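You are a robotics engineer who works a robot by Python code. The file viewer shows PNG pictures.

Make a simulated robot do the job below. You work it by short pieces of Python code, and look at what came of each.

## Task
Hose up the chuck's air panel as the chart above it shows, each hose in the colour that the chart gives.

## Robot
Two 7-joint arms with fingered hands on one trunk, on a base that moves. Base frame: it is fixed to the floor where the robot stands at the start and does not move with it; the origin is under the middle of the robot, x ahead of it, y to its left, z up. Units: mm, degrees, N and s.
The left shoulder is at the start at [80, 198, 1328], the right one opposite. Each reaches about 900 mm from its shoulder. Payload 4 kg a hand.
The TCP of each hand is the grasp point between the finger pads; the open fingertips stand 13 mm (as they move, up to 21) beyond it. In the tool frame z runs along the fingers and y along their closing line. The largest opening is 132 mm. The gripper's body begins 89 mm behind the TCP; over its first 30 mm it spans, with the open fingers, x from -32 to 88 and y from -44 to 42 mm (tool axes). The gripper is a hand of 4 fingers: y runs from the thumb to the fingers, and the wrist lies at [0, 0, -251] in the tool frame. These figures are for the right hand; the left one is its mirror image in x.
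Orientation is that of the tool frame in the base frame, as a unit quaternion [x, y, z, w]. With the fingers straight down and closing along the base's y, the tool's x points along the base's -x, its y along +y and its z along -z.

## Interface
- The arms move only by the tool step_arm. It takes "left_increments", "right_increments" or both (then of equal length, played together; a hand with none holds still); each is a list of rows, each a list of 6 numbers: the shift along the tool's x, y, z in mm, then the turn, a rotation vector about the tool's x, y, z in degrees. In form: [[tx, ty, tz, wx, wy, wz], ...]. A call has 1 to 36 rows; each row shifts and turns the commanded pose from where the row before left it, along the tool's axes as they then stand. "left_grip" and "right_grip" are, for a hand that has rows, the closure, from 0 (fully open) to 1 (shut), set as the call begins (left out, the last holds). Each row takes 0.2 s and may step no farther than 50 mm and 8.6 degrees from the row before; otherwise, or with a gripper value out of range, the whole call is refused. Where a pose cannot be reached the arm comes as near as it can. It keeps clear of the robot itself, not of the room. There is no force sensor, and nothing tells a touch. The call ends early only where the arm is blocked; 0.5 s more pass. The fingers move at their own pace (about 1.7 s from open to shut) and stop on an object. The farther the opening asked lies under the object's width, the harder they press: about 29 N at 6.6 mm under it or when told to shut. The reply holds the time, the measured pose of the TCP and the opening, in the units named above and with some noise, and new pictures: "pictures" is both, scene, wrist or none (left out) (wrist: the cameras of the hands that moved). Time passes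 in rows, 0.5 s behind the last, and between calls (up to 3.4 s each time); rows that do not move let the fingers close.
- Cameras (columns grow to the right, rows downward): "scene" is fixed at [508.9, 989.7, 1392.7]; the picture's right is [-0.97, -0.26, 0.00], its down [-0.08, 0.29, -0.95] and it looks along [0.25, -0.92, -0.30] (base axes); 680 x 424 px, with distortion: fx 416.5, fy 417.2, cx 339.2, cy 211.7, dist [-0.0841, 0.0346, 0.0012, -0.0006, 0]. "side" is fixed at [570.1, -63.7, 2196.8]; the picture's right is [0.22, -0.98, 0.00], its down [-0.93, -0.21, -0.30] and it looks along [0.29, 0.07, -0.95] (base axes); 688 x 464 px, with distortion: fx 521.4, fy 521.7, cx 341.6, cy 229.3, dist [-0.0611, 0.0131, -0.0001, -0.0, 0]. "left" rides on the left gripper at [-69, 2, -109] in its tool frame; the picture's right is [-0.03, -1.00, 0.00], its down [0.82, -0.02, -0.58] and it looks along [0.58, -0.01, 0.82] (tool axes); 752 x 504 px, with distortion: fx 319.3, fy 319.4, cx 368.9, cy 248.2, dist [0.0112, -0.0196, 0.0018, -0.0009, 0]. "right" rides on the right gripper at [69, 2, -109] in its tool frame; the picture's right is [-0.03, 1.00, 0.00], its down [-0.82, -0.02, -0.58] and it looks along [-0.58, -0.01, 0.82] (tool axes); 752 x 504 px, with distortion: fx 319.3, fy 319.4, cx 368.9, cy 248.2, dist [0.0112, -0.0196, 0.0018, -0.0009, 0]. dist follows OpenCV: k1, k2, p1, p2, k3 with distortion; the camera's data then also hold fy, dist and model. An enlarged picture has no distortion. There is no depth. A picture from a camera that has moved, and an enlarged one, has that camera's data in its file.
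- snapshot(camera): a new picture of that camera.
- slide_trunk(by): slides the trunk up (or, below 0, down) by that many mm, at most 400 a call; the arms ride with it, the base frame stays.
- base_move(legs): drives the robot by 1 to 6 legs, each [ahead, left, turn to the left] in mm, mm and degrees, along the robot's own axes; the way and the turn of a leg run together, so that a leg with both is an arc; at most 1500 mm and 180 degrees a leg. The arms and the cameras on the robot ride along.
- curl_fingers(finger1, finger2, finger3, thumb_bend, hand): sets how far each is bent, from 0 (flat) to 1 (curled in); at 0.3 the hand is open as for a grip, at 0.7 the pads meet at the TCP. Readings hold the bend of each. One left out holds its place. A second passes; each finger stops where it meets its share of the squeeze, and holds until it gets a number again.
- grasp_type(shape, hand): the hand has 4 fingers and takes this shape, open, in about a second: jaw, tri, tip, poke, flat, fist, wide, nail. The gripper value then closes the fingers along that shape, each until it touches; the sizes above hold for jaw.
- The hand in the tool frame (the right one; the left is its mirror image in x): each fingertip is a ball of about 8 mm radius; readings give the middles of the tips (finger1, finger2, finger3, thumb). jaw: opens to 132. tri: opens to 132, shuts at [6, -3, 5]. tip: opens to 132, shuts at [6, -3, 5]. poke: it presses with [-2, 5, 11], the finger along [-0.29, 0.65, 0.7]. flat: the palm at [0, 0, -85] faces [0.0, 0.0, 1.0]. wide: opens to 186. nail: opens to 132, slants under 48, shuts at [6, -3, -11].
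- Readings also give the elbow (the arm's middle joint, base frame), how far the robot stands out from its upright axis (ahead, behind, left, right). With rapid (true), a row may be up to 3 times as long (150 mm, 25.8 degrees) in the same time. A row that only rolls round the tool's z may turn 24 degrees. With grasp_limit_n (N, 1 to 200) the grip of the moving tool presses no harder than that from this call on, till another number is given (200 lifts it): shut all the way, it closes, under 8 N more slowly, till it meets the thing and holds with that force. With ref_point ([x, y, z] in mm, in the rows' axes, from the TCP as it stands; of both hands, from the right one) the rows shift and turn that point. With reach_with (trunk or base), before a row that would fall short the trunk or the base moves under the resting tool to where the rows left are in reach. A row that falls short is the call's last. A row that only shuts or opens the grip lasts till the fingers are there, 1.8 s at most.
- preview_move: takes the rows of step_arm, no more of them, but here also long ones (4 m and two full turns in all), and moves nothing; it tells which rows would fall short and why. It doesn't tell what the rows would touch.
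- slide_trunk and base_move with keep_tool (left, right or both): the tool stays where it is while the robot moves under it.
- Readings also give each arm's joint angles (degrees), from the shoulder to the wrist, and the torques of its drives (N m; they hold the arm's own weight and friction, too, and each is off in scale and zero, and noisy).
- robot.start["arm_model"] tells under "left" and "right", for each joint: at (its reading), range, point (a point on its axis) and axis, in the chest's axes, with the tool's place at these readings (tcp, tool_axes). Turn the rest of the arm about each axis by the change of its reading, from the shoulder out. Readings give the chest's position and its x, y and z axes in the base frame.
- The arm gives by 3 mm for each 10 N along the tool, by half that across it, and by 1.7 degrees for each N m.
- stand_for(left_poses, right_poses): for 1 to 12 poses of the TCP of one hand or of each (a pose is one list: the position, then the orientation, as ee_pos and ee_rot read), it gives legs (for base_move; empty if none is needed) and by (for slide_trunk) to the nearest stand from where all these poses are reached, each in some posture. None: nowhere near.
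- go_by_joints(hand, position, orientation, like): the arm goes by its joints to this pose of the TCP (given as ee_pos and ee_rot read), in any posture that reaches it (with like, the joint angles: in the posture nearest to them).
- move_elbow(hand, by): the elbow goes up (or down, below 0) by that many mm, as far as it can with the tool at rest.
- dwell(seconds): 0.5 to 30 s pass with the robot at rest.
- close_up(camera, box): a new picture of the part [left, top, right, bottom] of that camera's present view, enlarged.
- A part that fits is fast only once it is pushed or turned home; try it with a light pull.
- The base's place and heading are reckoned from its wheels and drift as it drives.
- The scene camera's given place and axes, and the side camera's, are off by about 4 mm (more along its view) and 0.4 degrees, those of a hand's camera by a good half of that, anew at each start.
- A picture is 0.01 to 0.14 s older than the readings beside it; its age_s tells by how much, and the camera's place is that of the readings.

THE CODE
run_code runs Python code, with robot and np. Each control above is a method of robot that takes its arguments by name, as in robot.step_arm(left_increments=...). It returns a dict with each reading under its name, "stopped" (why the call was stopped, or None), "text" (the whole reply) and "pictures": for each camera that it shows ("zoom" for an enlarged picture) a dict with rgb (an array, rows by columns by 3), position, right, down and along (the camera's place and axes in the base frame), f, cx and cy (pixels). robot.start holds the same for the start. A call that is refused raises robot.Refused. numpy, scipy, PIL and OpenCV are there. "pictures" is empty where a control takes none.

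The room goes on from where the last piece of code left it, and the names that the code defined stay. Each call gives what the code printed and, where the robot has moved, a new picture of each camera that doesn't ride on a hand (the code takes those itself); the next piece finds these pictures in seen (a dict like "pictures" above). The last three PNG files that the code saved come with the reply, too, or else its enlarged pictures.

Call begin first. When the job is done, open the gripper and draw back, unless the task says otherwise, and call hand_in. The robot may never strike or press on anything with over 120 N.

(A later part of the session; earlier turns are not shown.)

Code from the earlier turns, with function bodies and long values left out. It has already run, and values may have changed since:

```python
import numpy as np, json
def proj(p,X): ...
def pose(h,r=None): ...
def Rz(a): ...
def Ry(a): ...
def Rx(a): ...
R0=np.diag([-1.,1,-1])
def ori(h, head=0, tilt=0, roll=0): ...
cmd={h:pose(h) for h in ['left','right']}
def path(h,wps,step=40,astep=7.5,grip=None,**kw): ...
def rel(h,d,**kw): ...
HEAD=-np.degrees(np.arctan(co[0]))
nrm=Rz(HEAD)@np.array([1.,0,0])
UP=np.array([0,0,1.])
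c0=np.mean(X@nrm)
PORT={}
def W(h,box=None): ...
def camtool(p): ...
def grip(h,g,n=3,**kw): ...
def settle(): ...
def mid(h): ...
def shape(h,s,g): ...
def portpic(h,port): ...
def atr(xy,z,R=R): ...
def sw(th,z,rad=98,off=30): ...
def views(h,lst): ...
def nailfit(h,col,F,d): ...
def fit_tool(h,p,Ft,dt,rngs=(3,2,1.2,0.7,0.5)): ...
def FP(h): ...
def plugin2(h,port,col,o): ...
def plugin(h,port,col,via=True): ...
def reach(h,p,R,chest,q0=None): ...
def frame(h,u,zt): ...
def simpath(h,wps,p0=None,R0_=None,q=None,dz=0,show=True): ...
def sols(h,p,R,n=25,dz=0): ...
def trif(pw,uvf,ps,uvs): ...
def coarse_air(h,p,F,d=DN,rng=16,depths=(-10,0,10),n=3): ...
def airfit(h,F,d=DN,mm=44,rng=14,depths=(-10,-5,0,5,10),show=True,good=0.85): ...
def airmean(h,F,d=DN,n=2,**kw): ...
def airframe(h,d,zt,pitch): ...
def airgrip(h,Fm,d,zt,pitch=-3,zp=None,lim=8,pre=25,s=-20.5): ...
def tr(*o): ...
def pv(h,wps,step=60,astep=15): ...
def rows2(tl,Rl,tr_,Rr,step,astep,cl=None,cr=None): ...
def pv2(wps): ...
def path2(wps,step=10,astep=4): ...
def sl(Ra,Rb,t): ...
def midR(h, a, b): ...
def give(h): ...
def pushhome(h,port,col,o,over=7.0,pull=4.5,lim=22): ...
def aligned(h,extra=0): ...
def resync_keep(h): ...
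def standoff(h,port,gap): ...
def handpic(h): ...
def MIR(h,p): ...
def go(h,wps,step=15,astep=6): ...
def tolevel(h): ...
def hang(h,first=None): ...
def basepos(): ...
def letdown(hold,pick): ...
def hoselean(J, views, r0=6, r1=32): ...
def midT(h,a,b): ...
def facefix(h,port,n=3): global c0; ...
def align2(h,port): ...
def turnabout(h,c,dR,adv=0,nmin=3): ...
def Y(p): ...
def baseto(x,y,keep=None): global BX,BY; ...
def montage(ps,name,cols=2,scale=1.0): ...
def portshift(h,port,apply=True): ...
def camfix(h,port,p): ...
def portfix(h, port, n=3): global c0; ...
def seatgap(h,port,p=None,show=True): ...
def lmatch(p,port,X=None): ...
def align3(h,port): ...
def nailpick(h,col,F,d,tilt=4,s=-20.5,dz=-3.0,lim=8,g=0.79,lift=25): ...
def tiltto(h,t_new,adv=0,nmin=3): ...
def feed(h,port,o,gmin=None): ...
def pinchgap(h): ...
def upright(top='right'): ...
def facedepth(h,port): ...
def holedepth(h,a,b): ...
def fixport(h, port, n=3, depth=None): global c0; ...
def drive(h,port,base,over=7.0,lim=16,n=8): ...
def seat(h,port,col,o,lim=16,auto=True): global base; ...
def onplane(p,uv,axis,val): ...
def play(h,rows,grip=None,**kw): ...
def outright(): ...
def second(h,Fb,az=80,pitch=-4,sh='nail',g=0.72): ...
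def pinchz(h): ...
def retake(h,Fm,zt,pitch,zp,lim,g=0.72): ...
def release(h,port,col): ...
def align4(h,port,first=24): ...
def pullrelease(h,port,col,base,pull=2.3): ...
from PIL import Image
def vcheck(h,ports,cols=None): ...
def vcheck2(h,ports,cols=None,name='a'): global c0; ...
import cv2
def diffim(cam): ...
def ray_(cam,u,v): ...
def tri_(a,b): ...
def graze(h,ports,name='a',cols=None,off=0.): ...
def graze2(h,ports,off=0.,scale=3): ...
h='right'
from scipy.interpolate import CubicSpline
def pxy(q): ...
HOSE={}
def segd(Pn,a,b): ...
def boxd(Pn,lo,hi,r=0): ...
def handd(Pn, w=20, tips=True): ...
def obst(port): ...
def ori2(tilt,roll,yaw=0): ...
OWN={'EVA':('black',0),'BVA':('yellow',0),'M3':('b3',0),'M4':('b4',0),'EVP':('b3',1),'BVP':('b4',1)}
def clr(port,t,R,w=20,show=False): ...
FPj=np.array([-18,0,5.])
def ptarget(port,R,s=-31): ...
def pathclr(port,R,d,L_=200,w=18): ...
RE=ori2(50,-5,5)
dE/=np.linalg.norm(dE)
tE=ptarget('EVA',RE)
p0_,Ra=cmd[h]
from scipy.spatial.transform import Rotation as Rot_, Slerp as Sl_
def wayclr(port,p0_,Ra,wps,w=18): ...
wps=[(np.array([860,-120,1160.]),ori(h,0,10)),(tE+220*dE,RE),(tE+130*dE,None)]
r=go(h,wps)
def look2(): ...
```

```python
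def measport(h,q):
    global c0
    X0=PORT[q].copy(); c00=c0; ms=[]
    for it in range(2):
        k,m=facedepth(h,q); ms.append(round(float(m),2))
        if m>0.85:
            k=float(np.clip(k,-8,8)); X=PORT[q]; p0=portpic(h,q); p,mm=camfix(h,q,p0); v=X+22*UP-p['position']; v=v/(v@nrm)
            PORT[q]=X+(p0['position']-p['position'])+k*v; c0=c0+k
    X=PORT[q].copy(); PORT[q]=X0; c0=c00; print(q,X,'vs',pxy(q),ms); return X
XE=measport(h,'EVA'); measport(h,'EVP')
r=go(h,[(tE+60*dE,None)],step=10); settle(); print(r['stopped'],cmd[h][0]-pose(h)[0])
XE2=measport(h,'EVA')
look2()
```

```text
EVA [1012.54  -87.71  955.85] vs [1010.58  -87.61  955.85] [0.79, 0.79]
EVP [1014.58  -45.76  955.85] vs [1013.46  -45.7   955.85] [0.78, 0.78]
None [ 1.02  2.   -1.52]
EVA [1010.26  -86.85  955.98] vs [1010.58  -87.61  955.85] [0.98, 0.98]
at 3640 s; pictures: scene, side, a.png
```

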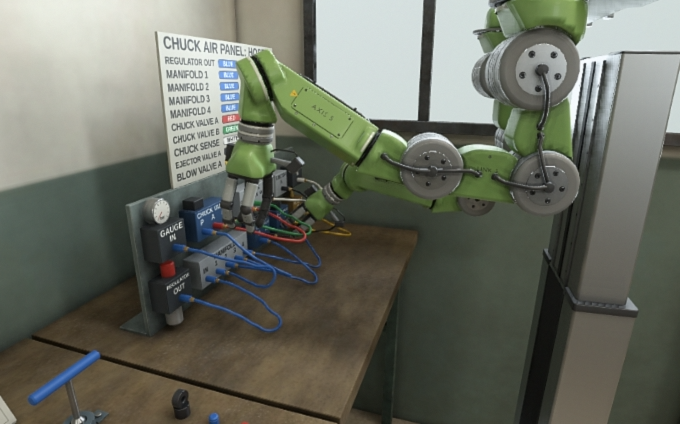

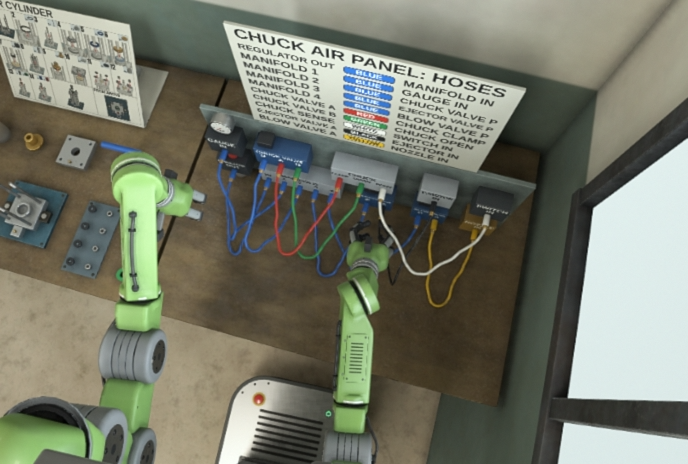

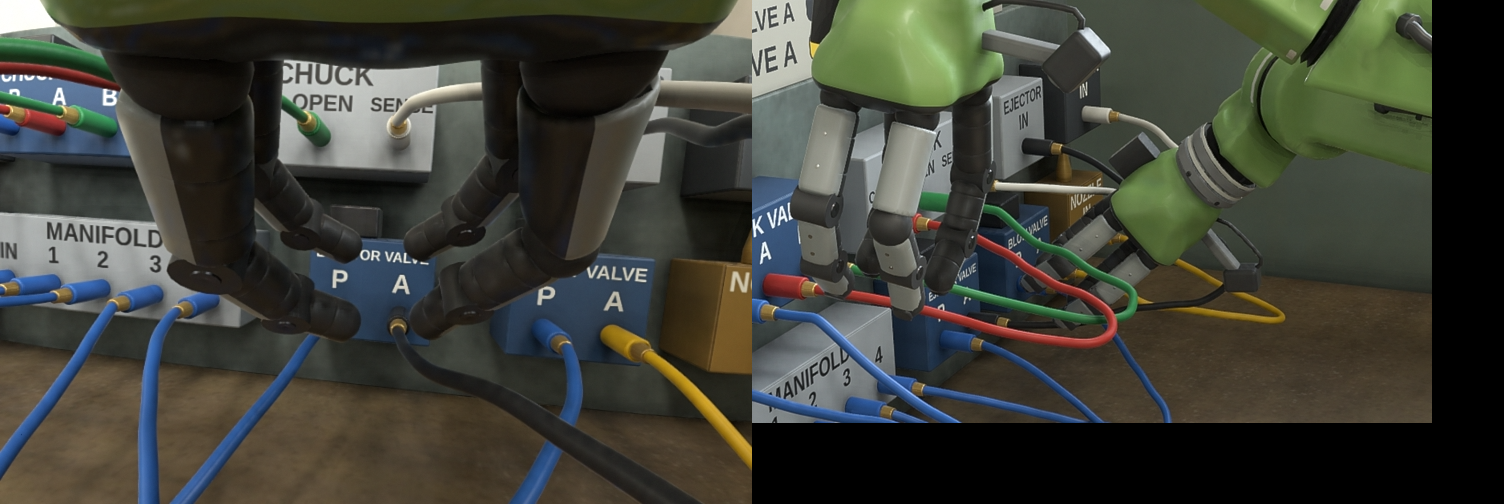

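```python
PORT['EVA']=XE2.copy()
tE=XE2-31*nrm-RE@FPj
pxy_old=pxy
def pxy(q): return PORT[q] if q in FIXED else pxy_old(q)
FIXED={'EVA'}
def tipsat(t,R,w=18): return np.array([t+R@np.array([sx,sy*(8+w/2),5]) for sx in(-18,18) for sy in(1,-1)])
for off in ([-34,13,47],[-30,2,40],[-26,-5,36],[-22,-6,28],[-14,-4,18],[-6,-2,8],[0,0,0]):
    t=tE+off; T_=tipsat(t,RE); d=[np.linalg.norm(HOSE['black']-p,axis=1).min()-10.5 for p in T_]
    print(off,clr('EVA',t,RE,18,True)[:3],np.round(d,1))
print(np.round(HOSE['black'][:12]))
```

```text
[-34, 13, 47] [(4.0, 'white', 'fing'), (14.0, 'black', 'fing'), (25.3, 'green', 'fing')] [47.9 41.1 32.9 14.5]
[-30, 2, 40] [(0.6, 'white', 'fing'), (7.3, 'black', 'fing'), (21.0, 'white', 'palm')] [35.8 35.5 19.2  7.8]
[-26, -5, 36] [(-2.7, 'white', 'fing'), (8.4, 'black', 'fing'), (12.1, 'white', 'palm')] [28.8 34.2 10.4  8.9]
[-22, -6, 28] [(0.4, 'white', 'fing'), (6.1, 'white', 'palm'), (7.2, 'black', 'fing')] [20.6 28.   5.3  6.8]
[-14, -4, 18] [(2.6, 'white', 'palm'), (6.0, 'white', 'fing'), (10.9, 'black', 'fing')] [11.8 18.9  6.1  7.6]
[-6, -2, 8] [(5.7, 'white', 'palm'), (6.6, 'b3', 'fing'), (12.0, 'pEVP', 'fing')] [ 6.4 10.3 12.7 13.3]
[0, 0, 0] [(1.5, 'b3', 'fing'), (3.3, 'pEVP', 'fing'), (8.9, 'white', 'palm')] [ 7.3  6.5 20.1 19.2]
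[[ 976.  -86.  956.]
 [ 970.  -85.  955.]
 [ 964.  -86.  954.]
 [ 958.  -86.  954.]
 [ 952.  -88.  953.]
 [ 946.  -90.  953.]
 [ 941.  -92.  953.]
 [ 935.  -94.  952.]
 [ 929.  -96.  952.]
 [ 924.  -98.  953.]
 [ 918. -100.  953.]
 [ 912. -102.  954.]]
at 3640 s; pictures: none, as the robot has not moved
```

```python
e0=cmd[h][0]-pose(h)[0]; print(e0)
r=path(h,[(tE+[-29,1,36]+e0,None,5),(tE+[-22,-4,26]+e0,None,5),(tE+[-14,-3,17]+e0,None,5),(tE+[-7,-1,8]+e0,None,5)]); settle()
print(r['stopped'],cmd[h][0]-pose(h)[0],pose(h)[0]-tE)
def lookp(q):
    a=W(h)['rgb'][::-1,::-1]; p=portpic(h,q); im=p['rgb'].copy(); tt,Rt=camtool(p)
    for X,c in ((PORT[q]-31*nrm,(255,0,255)),(tt+Rt@FPj,(0,255,0))):
        u,v=proj(p,X); cv2.circle(im,(int(u),int(v)),4,c,-1)
    b=robot.close_up(camera='scene',box=[230,170,370,257])['pictures']['zoom']['rgb']
    montage([a,b,(255*(im[::-1,::-1]/255.)**0.7).astype(np.uint8)],'a',cols=2); print('finger point - ferrule',tt+Rt@FPj-(PORT[q]-31*nrm))
lookp('EVA')
```

```text
[ 1.02  2.   -1.52]
None [ 1.26 -0.06 -1.98] [-7.24  1.06  8.46]
finger point - ferrule [-7.66  0.05  8.04]
at 3644 s; pictures: scene, side, a.png
```

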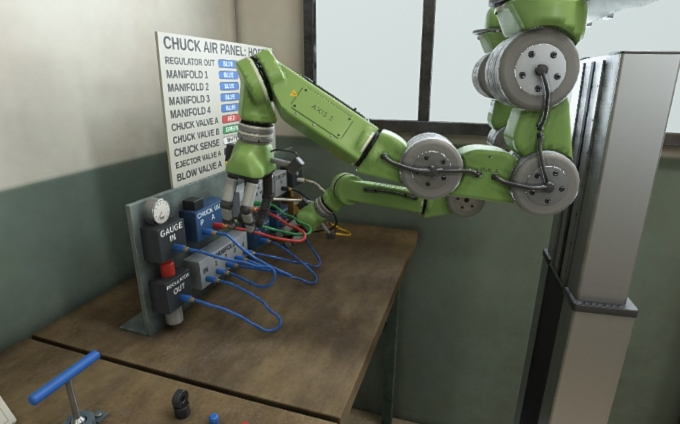

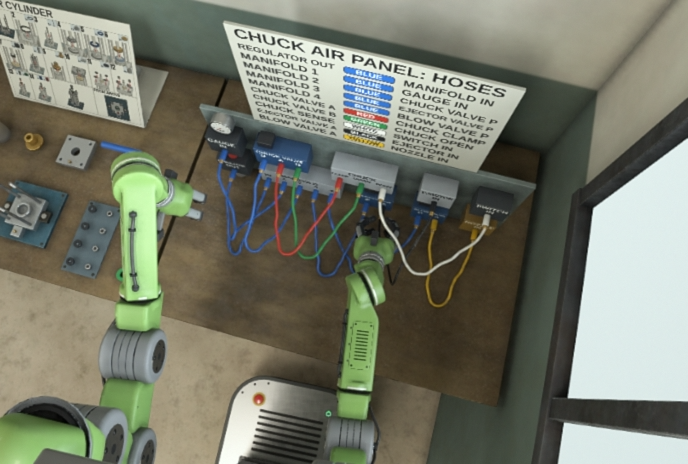

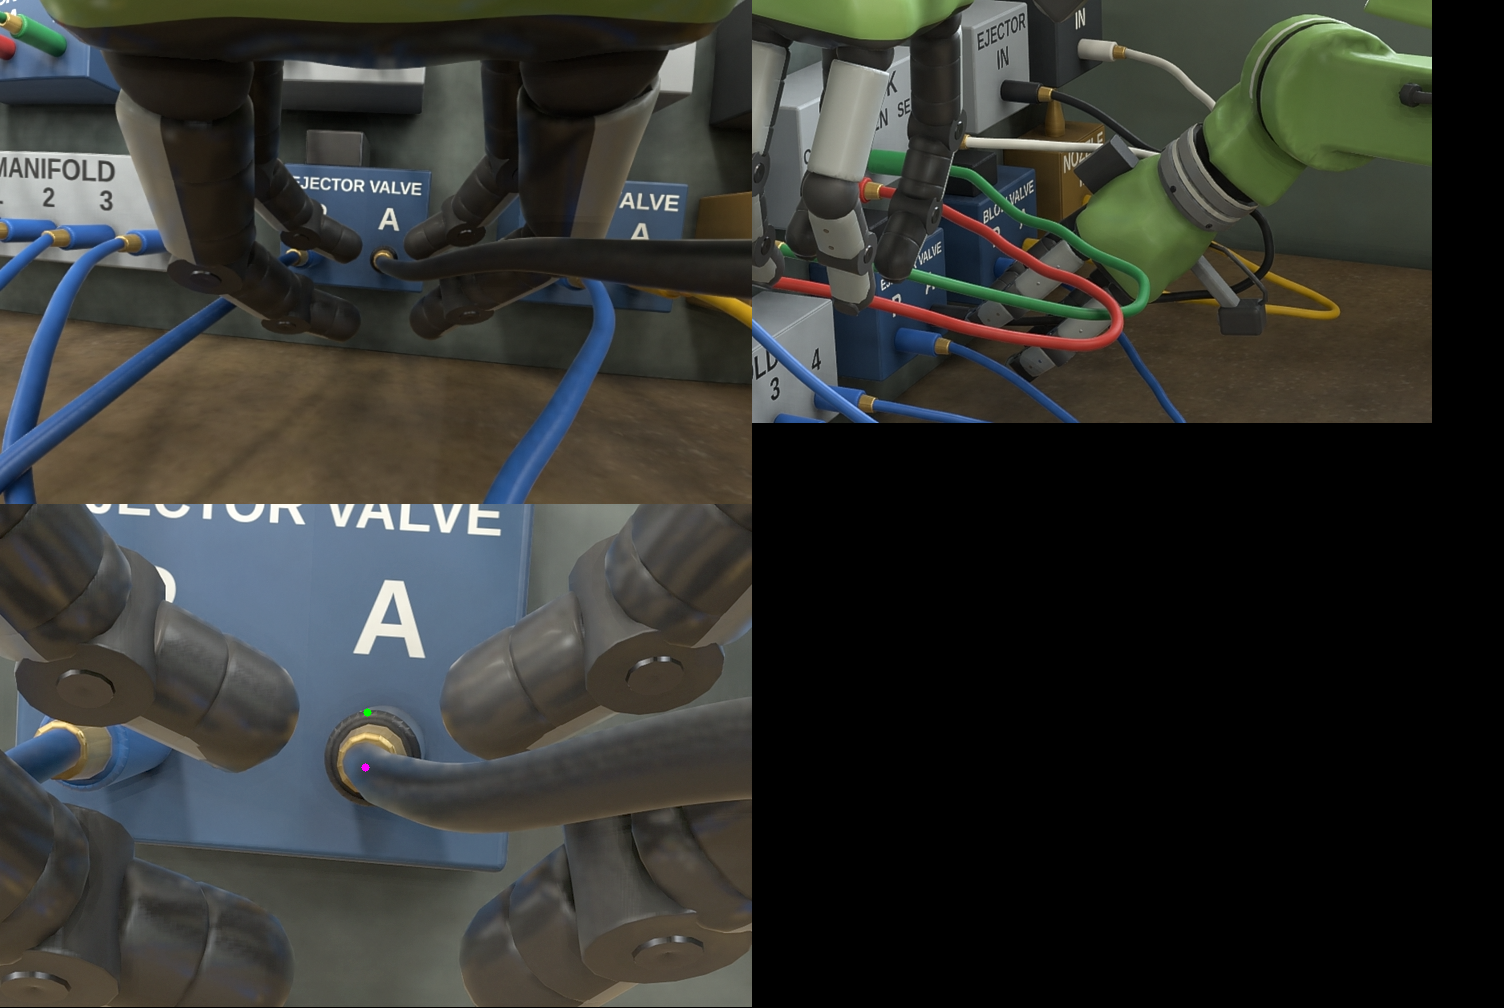

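```python
def ferr(q,s=-31):
    p0=portpic(h,q); p,m=camfix(h,q,p0)
    if m<0.8: p=p0
    tt,Rt=camtool(p); return PORT[q]+s*nrm-(tt+Rt@FPj),m
for it in range(2):
    e,m=ferr('EVA',-32); print(e,m); rel(h,e,step=4); settle()
print(ferr('EVA',-32))
lookp('EVA')
```

```text
[ 6.63 -0.75 -7.79] 0.98369545
[-1.14  0.97  0.72] 0.9830039
(array([ 0.21, -0.54, -0.51]), np.float32(0.98116))
finger point - ferrule [-1.26 -0.41 -0.49]
at 3646 s; pictures: scene, side, a.png
```

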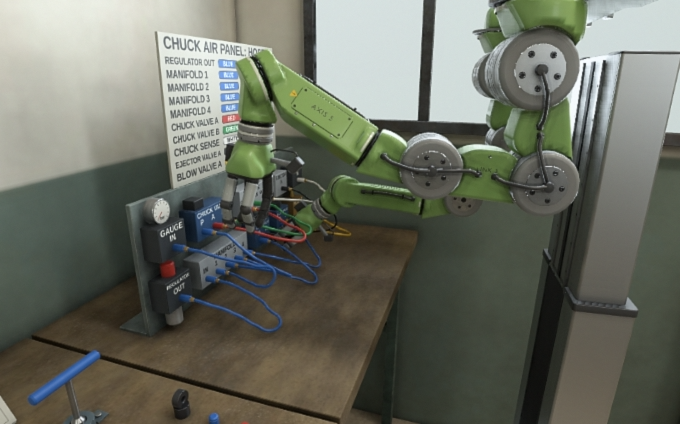

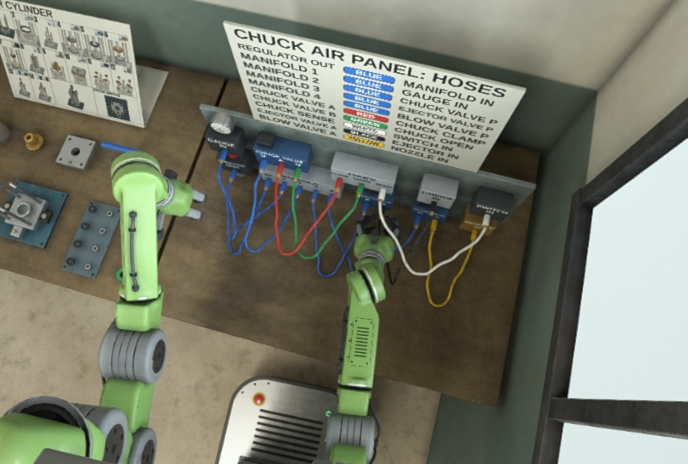

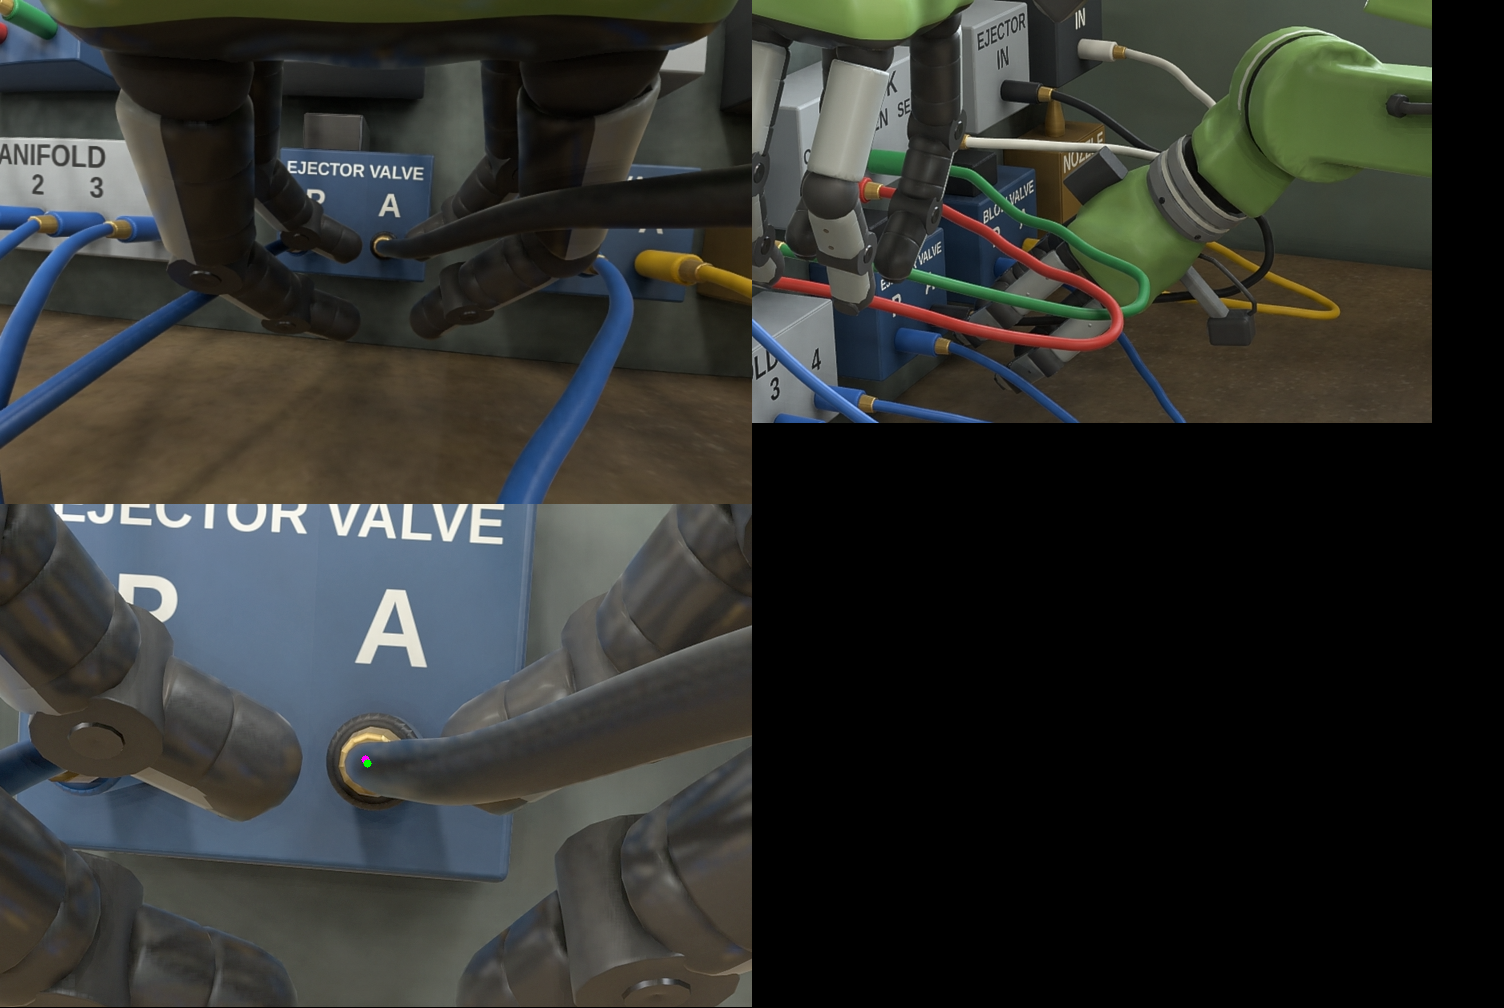

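```python
def rpush(q,over=6.5,lim=20,n=8):
    r=grip(h,1.0,6,grasp_limit_n=lim); settle(); b=cmd[h][0]-pose(h)[0]; x0=pose(h)[0].copy(); print('width',r['right_width'],'e',b,r['right_joint torques'])
    for k in range(n):
        r=rel(h,1.5*nrm,step=1.5); g=cmd[h][0]-pose(h)[0]-b; print(k,'adv %.1f'%((pose(h)[0]-x0)@nrm),'give',np.round(g,1),r['right_width'],r['right_joint torques'],r['stopped'])
        if g@nrm>over or r['stopped']: break
    lookp(q); return b
bE=rpush('EVA')
```

```text
width 0.3 e [ 0.15  2.56 -0.85] [0.06, 9.52, 11.32, 7.61, -0.02, 0.63, -0.01]
0 adv 0.1 give [1.4 0.  0.1] 0.3 [-0.02, 10.76, 11.67, 7.75, -0.1, 0.91, -0.02] None
1 adv -0.3 give [ 3.3 -0.9  1.2] 0.3 [-0.14, 12.46, 12.67, 8.42, -0.01, 1.5, -0.07] None
2 adv -0.0 give [ 4.5 -0.5  1.5] 0.3 [0.25, 13.69, 13.2, 8.74, -0.06, 1.79, -0.1] None
3 adv 1.4 give [ 4.6 -0.9  1.3] 0.3 [0.64, 14.65, 13.86, 9.01, -0.03, 2.01, -0.11] None
4 adv 1.7 give [ 5.8 -0.9  1.2] 0.3 [-0.01, 16.35, 14.74, 9.66, -0.22, 2.34, -0.04] None
5 adv 1.9 give [ 7.1 -1.   1.3] 0.3 [0.31, 17.47, 15.79, 10.06, -0.06, 2.54, -0.04] None
finger point - ferrule [ 0.95 -1.75 -0.52]
at 3652 s; pictures: scene, side, a.png
```

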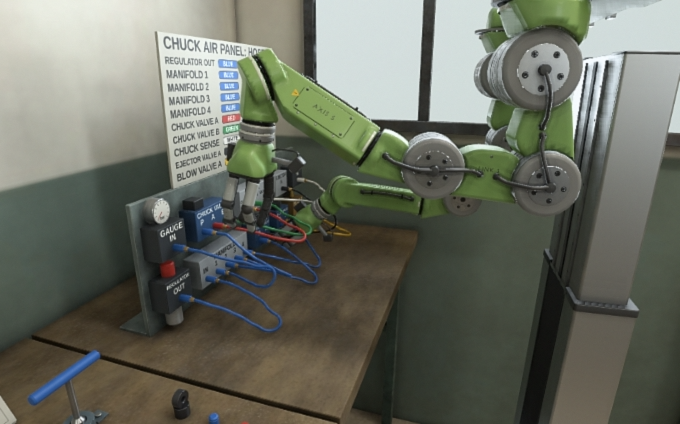

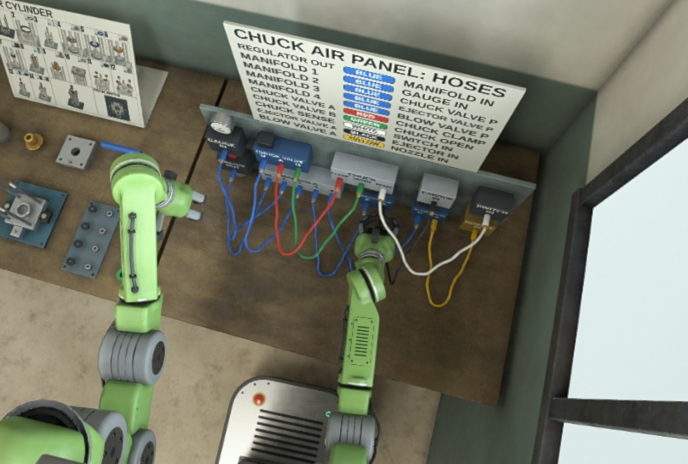

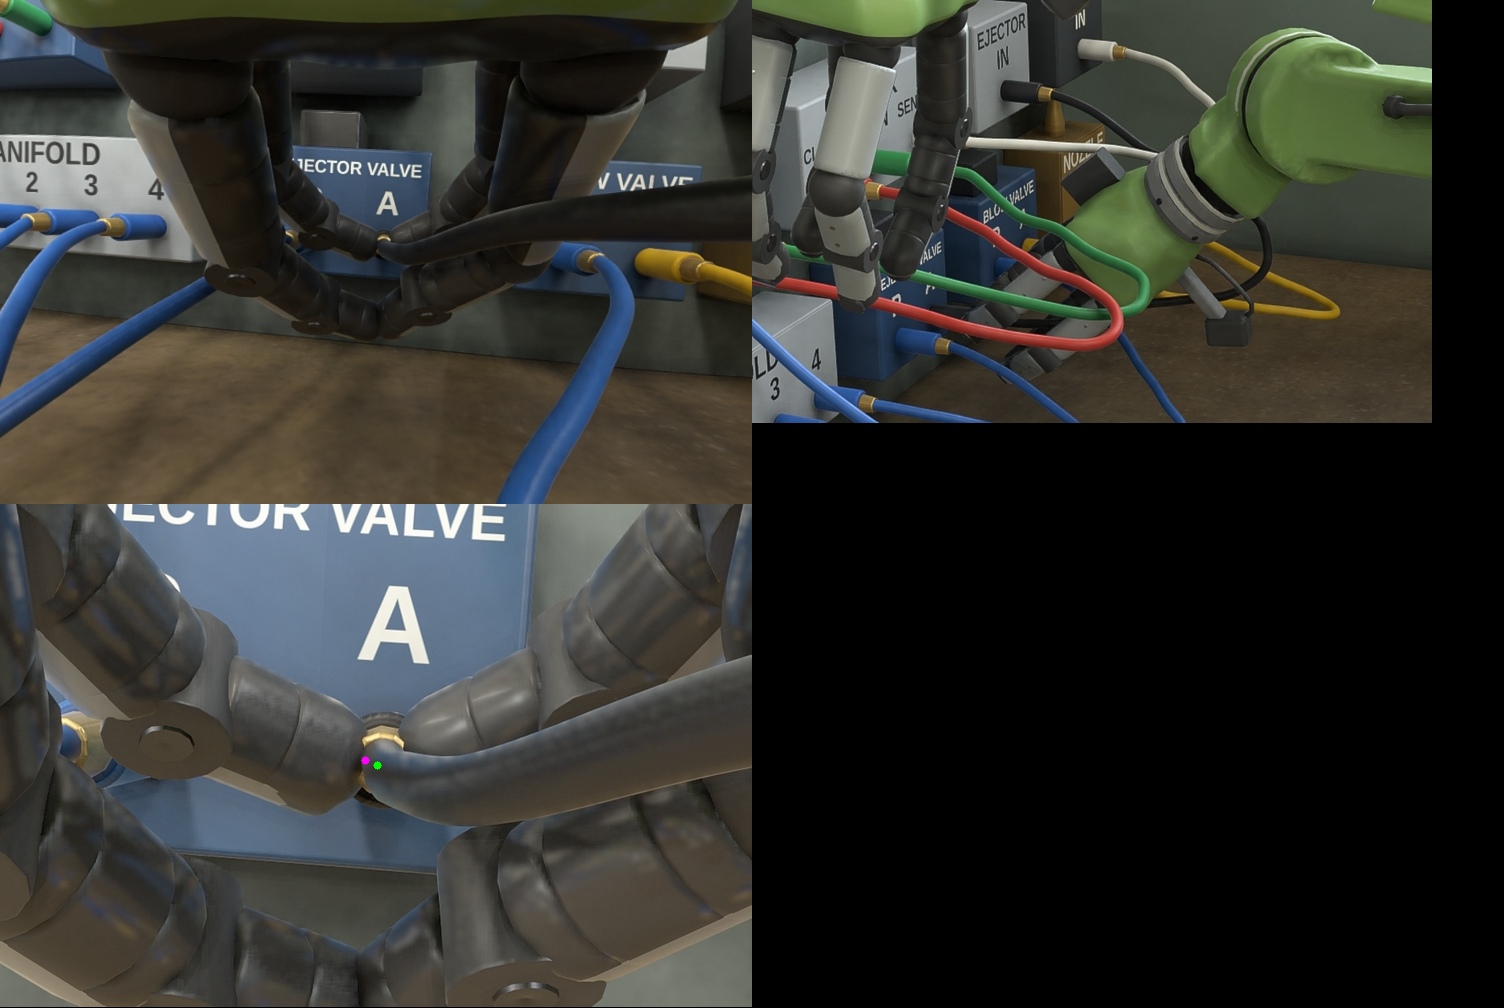

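```python
g=(cmd[h][0]-pose(h)[0]-bE)@nrm; rel(h,-(g-2.0)*nrm,step=2)
grip(h,0.86,5,grasp_limit_n=200); settle()
e0=cmd[h][0]-pose(h)[0]
r=path(h,[(tE+[-7,-1,8]+e0,None,5),(tE+[-14,-3,17]+e0,None,5),(tE+[-22,-4,26]+e0,None,5),(tE+[-29,1,36]+e0,None,5),(tE+60*dE,None,5)]); settle()
print(r['stopped']); look2(); Image.open('a.png').save('b.png')
r=path(h,[(tE+130*dE,None,10),(tE+220*dE,None,15)]); settle(); print(r['stopped']); look2()
```

```text
None
None
at 3662 s; pictures: scene, side, b.png, a.png
```

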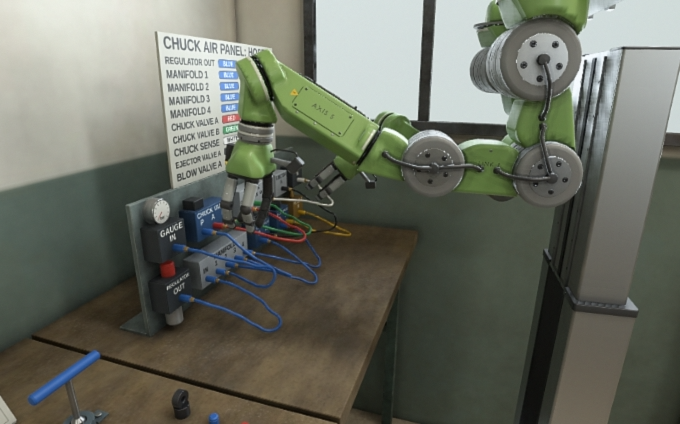

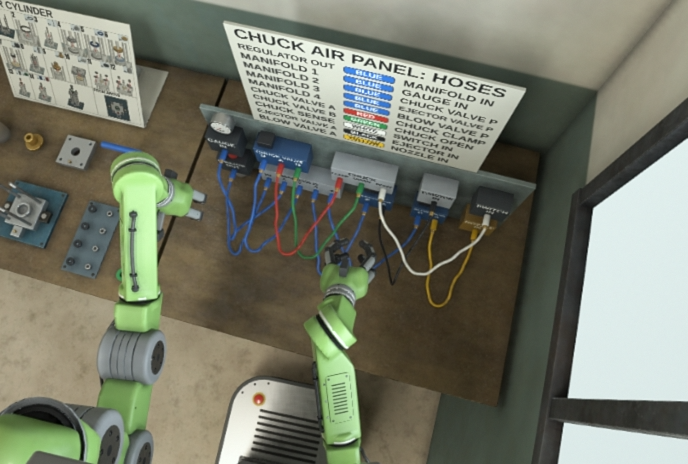

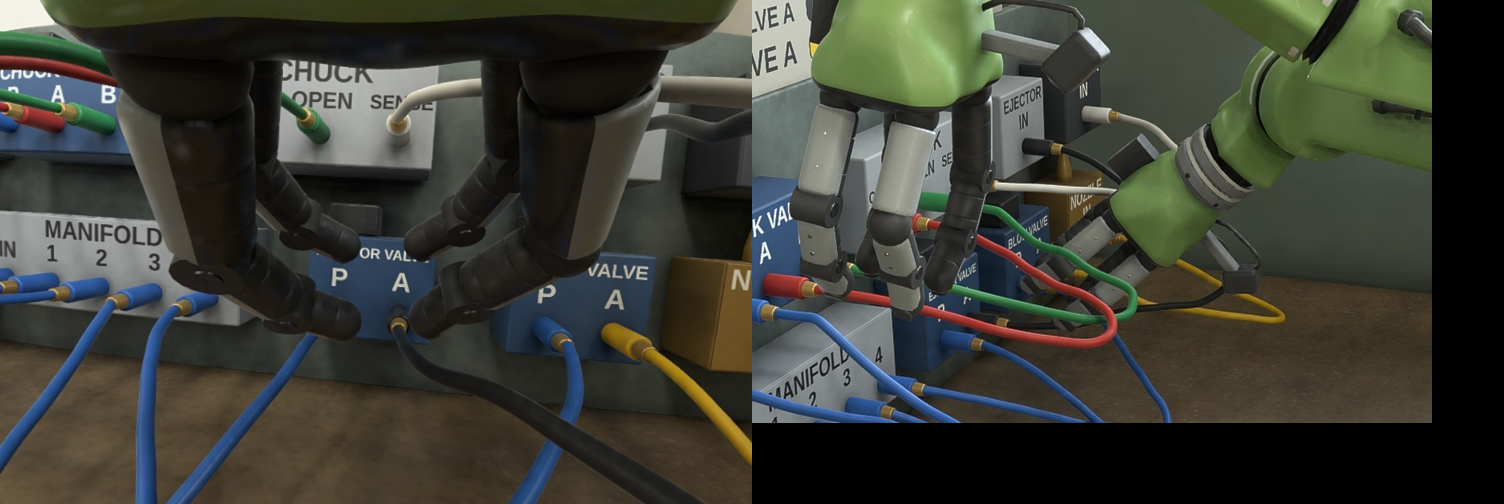

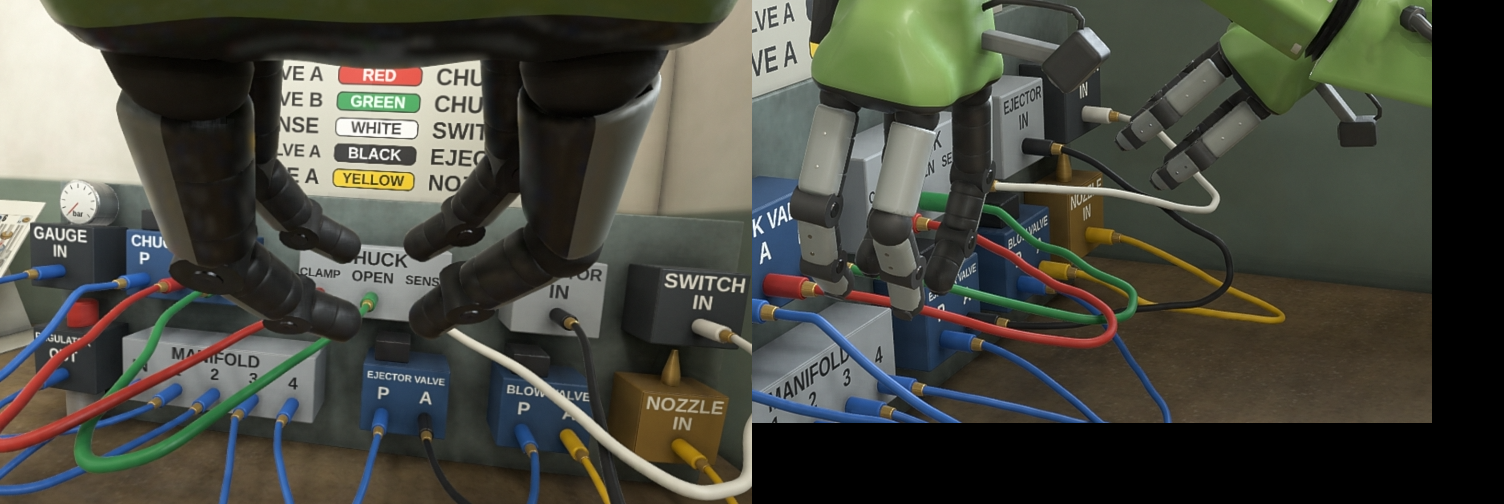

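```python
def tograze(y,x):
    go(h,[(np.array([880,-120,1160.]),ori(h,0,5)),(np.array([900,-120,1172.]),ori(h,-46,0)),(np.array([915,-120,1172.]),ori(h,-92.8,0)),(np.array([x,y,1172.]),None)]); settle()
tograze(-75,980)
GI=graze2(h,['SENSE','EVA'],off=0)
go(h,[(np.array([985,-10,1172.]),None)]); settle()
GI+=graze2(h,['EVP','OPEN'],off=-1)
montage(GI,'a',cols=4)
```

```text
at 3672 s; pictures: scene, side, a.png
```

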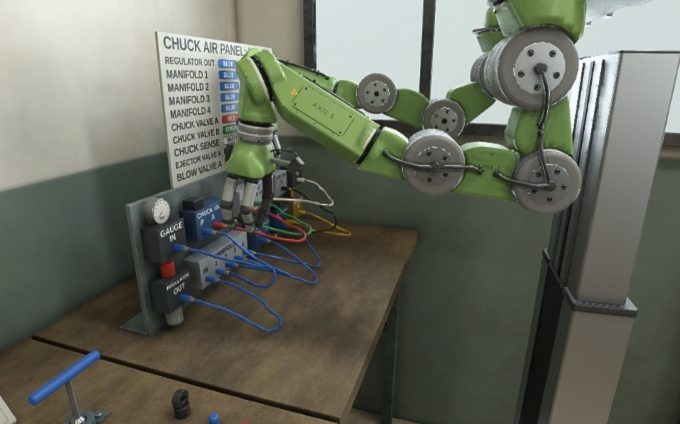

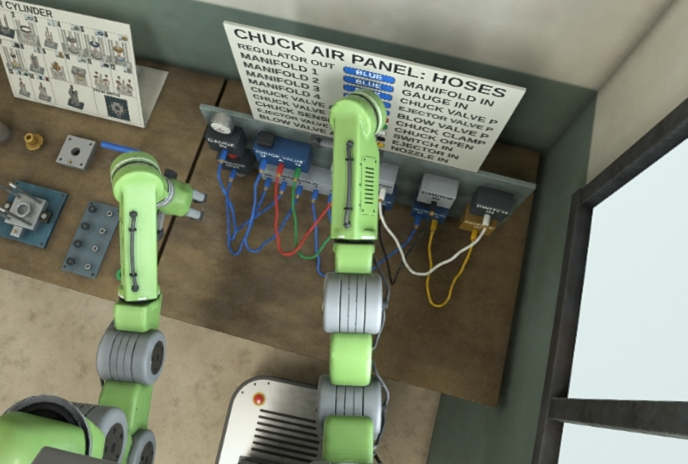

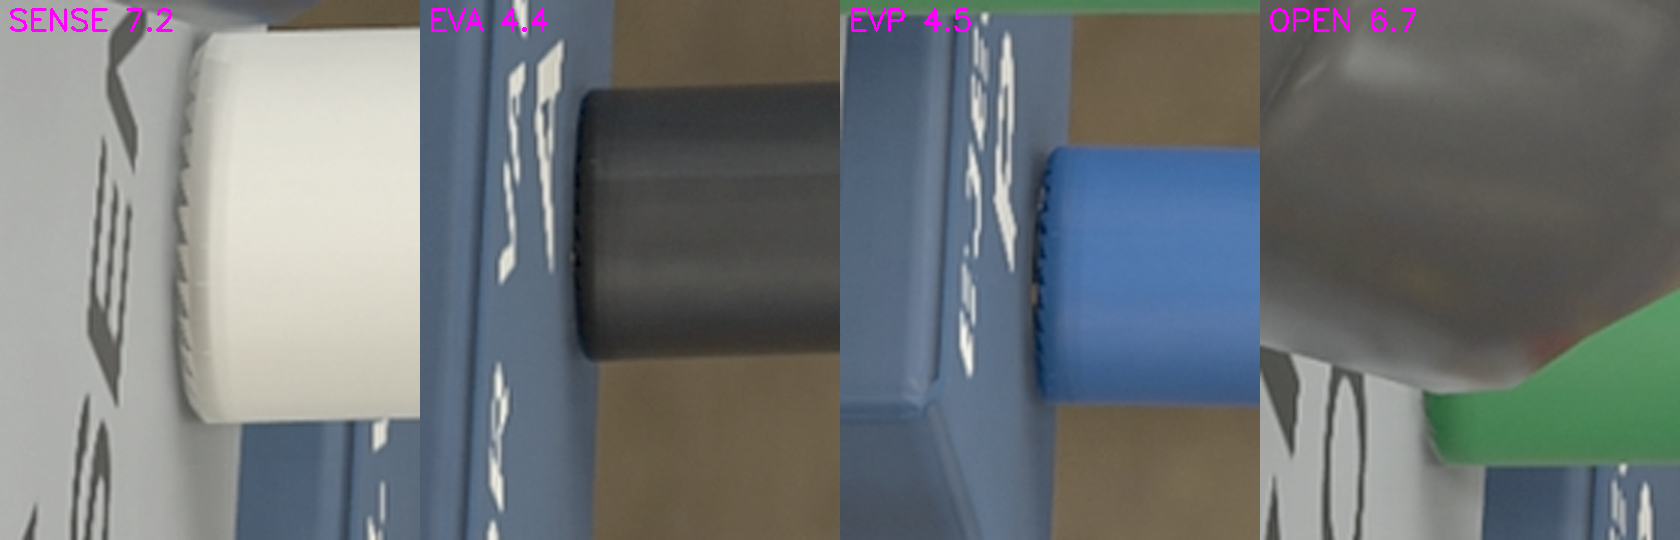

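```python
go(h,[(np.array([915,-120,1172.]),None),(np.array([900,-120,1172.]),ori(h,-46,0)),(np.array([880,-120,1160.]),ori(h,0,5))]); settle()
# two more hoses on the left, roughly
def roughhose(pts): 
    pts=np.array(pts,float); return CubicSpline(np.linspace(0,1,len(pts)),pts)(np.linspace(0,1,65))
def ori3(tilt,roll,yaw): return Rz(HEAD)@Rx(roll)@Rz(yaw)@Ry(-tilt)@R0
HP=np.array([(sx*30,sy*52,z) for sx in(1,-1) for sy in(1,-1) for z in(-40,-85)]+[(sx*26,sy*25,13) for sx in(1,-1) for sy in(1,-1)]+[(90,y,z) for y in(-20,22) for z in(-130,-94)]+[(sx*35,sy*45,-135) for sx in(1,-1) for sy in(1,-1)],float)
_OB={}
def obs2(port):
    if port not in _OB:
        Ps=[];rs=[];ns=[]
        for k,(Pn,r) in obst(port).items():
            if k==OWN[port][0]: Pn=Pn[4:] if OWN[port][1]==0 else Pn[:-4]
            Ps.append(Pn); rs+= [r+(3 if k[0]=='p' else 0)]*len(Pn); ns+=[k]*len(Pn)
        _OB[port]=(np.vstack(Ps),np.array(rs),ns)
    return _OB[port]
def clr2(port,t,R,w=18,show=False):
    Pn,rs,ns=obs2(port); Q=(Pn-t)@R; keep=np.linalg.norm(Q-[10,0,-130],axis=1)<215; out=[]
    if keep.any():
        idx=np.nonzero(keep)[0]
        for part,d in handd(Q[keep],w).items(): d=d-rs[keep]; j=d.argmin(); out.append((round(float(d[j]),1),ns[idx[j]],part))
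    Hn=t+HP@R.T; wr=t-251*R[:,2]
    out+=[(round(Hn[:,2].min()-885-10,1),'table','hand'),(round(wr[2]-65-885-25,1),'table','wrist'),(round(wr[1]-62+430,1),'wall','wrist'),(round(Hn[:,1].min()+420,1),'wall','hand'),(round(((pxy(port)-Hn)@nrm).min()-4,1),'face','hand')]
    out.sort(); return out[:4] if show else out[0][0]
import time; t0_=time.time(); CAND={}
for port in ('BVA','EVP','M4','M3'):
    out=[]
    for tilt in range(35,91,5):
        for roll in range(-100,101,10):
            for yaw in(-12,-6,0,6,12):
                R=ori3(tilt,roll,yaw); out.append((clr2(port,ptarget(port,R),R),tilt,roll,yaw))
    out.sort(reverse=True); CAND[port]=out[:40]; print(port,time.time()-t0_)
    for c,tilt,roll,yaw in out[:8]:
        R=ori3(tilt,roll,yaw); t=ptarget(port,R); print('  ',tilt,roll,yaw,clr2(port,t,R,show=True)[:3],'wrist',np.round(t-251*R[:,2]))
```

```text
BVA 0.8983826637268066
   45 50 6 [(5.3, 'b4', 'fing'), (8.0, 'white', 'palm'), (9.5, 'yellow', 'cam')] wrist [ 771. -353. 1049.]
   75 -50 6 [(np.float64(3.4), 'table', 'hand'), (5.0, 'yellow', 'cam'), (5.1, 'white', 'palm')] wrist [ 721. -188. 1007.]
   50 60 6 [(3.1, 'b4', 'fing'), (np.float64(6.2), 'table', 'hand'), (6.7, 'yellow', 'cam')] wrist [ 757. -352. 1012.]
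   55 40 6 [(2.8, 'b4', 'fing'), (4.1, 'white', 'palm'), (4.2, 'yellow', 'cam')] wrist [ 747. -312. 1042.]
   40 50 6 [(np.float64(2.8), 'wall', 'wrist'), (5.2, 'white', 'palm'), (6.3, 'yellow', 'fing')] wrist [ 786. -365. 1060.]
   50 50 6 [(2.7, 'b4', 'fing'), (6.8, 'yellow', 'cam'), (np.float64(11.0), 'table', 'hand')] wrist [ 758. -340. 1036.]
   75 -60 6 [(2.6, 'yellow', 'fing'), (np.float64(3.8), 'table', 'hand'), (4.5, 'yellow', 'palm')] wrist [ 722. -179. 1003.]
   45 40 12 [(2.6, 'white', 'palm'), (8.1, 'yellow', 'cam'), (9.8, 'b4', 'fing')] wrist [ 774. -350. 1059.]
EVP 1.9311437606811523
   70 50 -6 [(np.float64(6.8), 'table', 'hand'), (6.9, 'black', 'fing'), (10.1, 'b3', 'cam')] wrist [ 736.  -70. 1021.]
   70 60 -6 [(6.1, 'b3', 'fing'), (np.float64(6.5), 'table', 'hand'), (9.9, 'black', 'palm')] wrist [ 735.  -81. 1014.]
   75 40 -12 [(np.float64(4.5), 'table', 'hand'), (7.1, 'b3', 'fing'), (11.5, 'b3', 'cam')] wrist [ 737.  -24. 1027.]
   70 50 -12 [(4.4, 'b3', 'fing'), (np.float64(11.8), 'face', 'hand'), (np.float64(12.1), 'table', 'hand')] wrist [ 740.  -54. 1041.]
   70 40 -12 [(4.4, 'black', 'fing'), (np.float64(11.8), 'face', 'hand'), (np.float64(12.4), 'table', 'hand')] wrist [ 741.  -39. 1043.]
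   60 0 -12 [(4.0, 'pEVA', 'fing'), (4.4, 'green', 'wrist'), (7.1, 'b3', 'cam')] wrist [ 759.   15. 1068.]
   65 70 -6 [(3.8, 'black', 'palm'), (4.0, 'b3', 'fing'), (9.8, 'black', 'wrist')] wrist [ 741. -110. 1011.]
   75 60 -6 [(3.5, 'b3', 'fing'), (np.float64(3.8), 'table', 'hand'), (14.5, 'b3', 'palm')] wrist [ 731.  -61. 1003.]
M4 2.8993799686431885
   40 -60 -12 [(4.1, 'pM3', 'fing'), (np.float64(6.8), 'table', 'hand'), (np.float64(10.8), 'face', 'hand')] wrist [ 823.  234. 1016.]
   45 -60 -12 [(np.float64(3.9), 'table', 'hand'), (4.7, 'b3', 'fing'), (np.float64(10.7), 'face', 'hand')] wrist [ 807.  223. 1005.]
   35 -70 -12 [(np.float64(3.5), 'table', 'hand'), (5.7, 'b4', 'fing'), (np.float64(10.9), 'face', 'hand')] wrist [840. 254. 992.]
   45 -70 -6 [(3.1, 'b3', 'fing'), (np.float64(5.1), 'table', 'hand'), (np.float64(13.1), 'face', 'hand')] wrist [804. 222. 994.]
   35 -60 -12 [(2.4, 'pM3', 'fing'), (7.7, 'red', 'wrist'), (np.float64(9.7), 'table', 'hand')] wrist [ 839.  245. 1026.]
   40 -70 -6 [(2.2, 'b3', 'fing'), (np.float64(7.0), 'table', 'hand'), (np.float64(13.2), 'face', 'hand')] wrist [ 820.  236. 1001.]
   50 -60 -6 [(2.1, 'b3', 'fing'), (np.float64(6.2), 'table', 'hand'), (7.8, 'red', 'wrist')] wrist [ 789.  199. 1012.]
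   55 70 0 [(1.7, 'b3', 'fing'), (5.2, 'b3', 'palm'), (np.float64(7.4), 'table', 'hand')] wrist [ 762.  -66. 1001.]
M3 3.6790354251861572
   45 -60 -6 [(6.7, 'pM2', 'fing'), (8.3, 'red', 'palm'), (np.float64(9.0), 'table', 'hand')] wrist [ 805.  255. 1022.]
   50 -60 -6 [(np.float64(6.2), 'table', 'hand'), (8.2, 'pM4', 'fing'), (9.4, 'red', 'palm')] wrist [ 791.  241. 1012.]
   40 -60 -6 [(4.9, 'pM2', 'fing'), (7.8, 'red', 'palm'), (np.float64(11.9), 'table', 'hand')] wrist [ 821.  267. 1032.]
   45 -70 -6 [(4.8, 'b3', 'fing'), (np.float64(5.1), 'table', 'hand'), (np.float64(13.1), 'face', 'hand')] wrist [806. 264. 994.]
   55 -70 0 [(4.2, 'pM4', 'fing'), (np.float64(7.4), 'table', 'hand'), (14.3, 'red', 'palm')] wrist [ 776.  224. 1001.]
   40 -60 -12 [(4.1, 'pM2', 'fing'), (np.float64(6.8), 'table', 'hand'), (np.float64(10.8), 'face', 'hand')] wrist [ 825.  276. 1016.]
   50 -70 0 [(4.0, 'b3', 'fing'), (np.float64(9.3), 'table', 'hand'), (14.3, 'red', 'palm')] wrist [ 790.  241. 1007.]
   60 -50 -6 [(np.float64(3.9), 'table', 'hand'), (4.2, 'pM4', 'fing'), (9.7, 'red', 'palm')] wrist [ 766.  202. 1010.]
at 3678 s; pictures: scene, side
```

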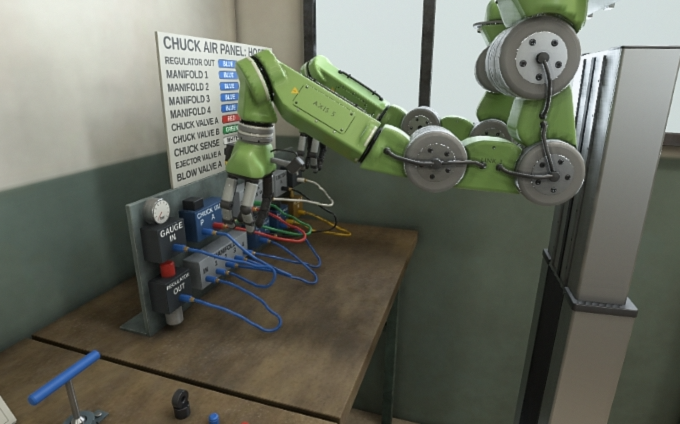

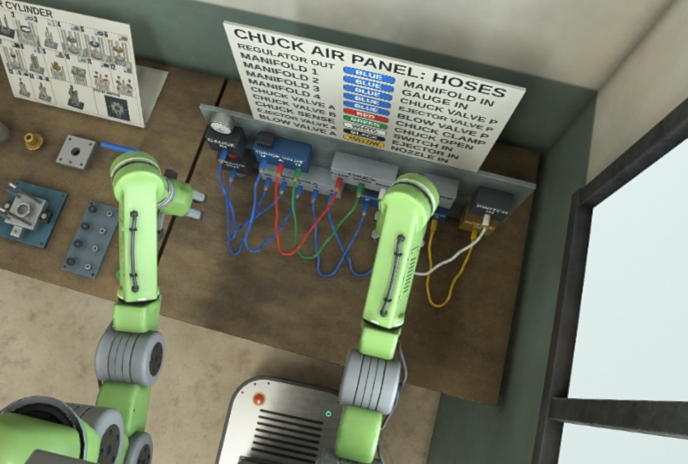

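```python
rng_=np.random.default_rng(0)
def wayclr2(port,poses,n=6,w=18,show=False):
    out=[]
    for (p0_,Ra),(p1,Rb) in zip(poses[:-1],poses[1:]):
        s=Sl_([0,1],Rot_.from_matrix([Ra,Rb])); m=max(3,int(np.linalg.norm(p1-p0_)/8)+1)
        cs=[clr2(port,p0_+(p1-p0_)*u,s(u).as_matrix(),w,True)[0] for u in np.linspace(0,1,m)]; out.append(min(cs))
    return out if show else min(c[0] for c in out)
def plan(port,ang,x0,iters=1500):
    R=ori3(*ang); t=ptarget(port,R)
    def poses(x):
        out=[(t,R)]
        for k in range(len(x)):
            Rk=ori3(*(np.array(ang)+x[k,3:])); out.append((pxy(port)-31*nrm+x[k,:3]-Rk@FPj,Rk))
        return out
    def score(x):
        cs=[c[0] for c in wayclr2(port,poses(x),show=True)]; e=clr2(port,*poses(x)[-1]); return min(cs)+0.1*sum(min(c,8) for c in cs)+0.2*min(e,25)-0.01*np.abs(x[:,3:]).sum()
    x=np.array(x0,float); b=score(x)
    for it in range(iters):
        y=x.copy(); k=rng_.integers(len(x)); y[k]+=rng_.normal(size=6)*[6,6,6,3,4,3]*rng_.choice([0.4,1,2])
        if it%3==0: y[k:]=x[k:]+(y[k]-x[k])
        if np.linalg.norm(y[0,:3])>30: continue
        s=score(y)
        if s>b: x,b=y,s
    return x,poses(x)
t0_=time.time()
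xB,PB=plan('BVA',(45,50,6),[[-15,-10,8,0,0,0],[-55,-25,18,5,0,0],[-110,-45,25,10,0,0],[-190,-60,40,10,0,0],[-210,-60,150,10,0,0]],iters=700)
print(time.time()-t0_); print(np.round(xB)); print(wayclr2('BVA',PB,show=True)); print([np.round(p).tolist() for p,R in PB]); print([np.round(p-251*R[:,2]).tolist() for p,R in PB])
```

```text
13.732295036315918
[[ -26.   -7.   -4.    9.   -9.   -0.]
 [ -56.  -58.   18.    1.  -37.    0.]
 [-164.  -15.   14.    4.   -0.   -0.]
 [-194.  -25.   68.   -0.   -0.  -10.]
 [-223.  -37.  188.    0.   -5.  -16.]]
[(5.3, 'b4', 'fing'), (3.1, 'yellow', 'fing'), (7.9, 'yellow', 'fing'), (np.float64(10.0), 'wall', 'wrist'), (np.float64(11.9), 'wall', 'wrist')]
[[955.0, -214.0, 949.0], [930.0, -221.0, 942.0], [898.0, -277.0, 964.0], [791.0, -228.0, 962.0], [761.0, -238.0, 1019.0], [732.0, -248.0, 1139.0]]
[[771.0, -353.0, 1049.0], [724.0, -323.0, 1041.0], [715.0, -324.0, 1129.0], [597.0, -358.0, 1055.0], [578.0, -356.0, 1143.0], [552.0, -342.0, 1287.0]]
at 3678 s; pictures: none, as the robot has not moved
```

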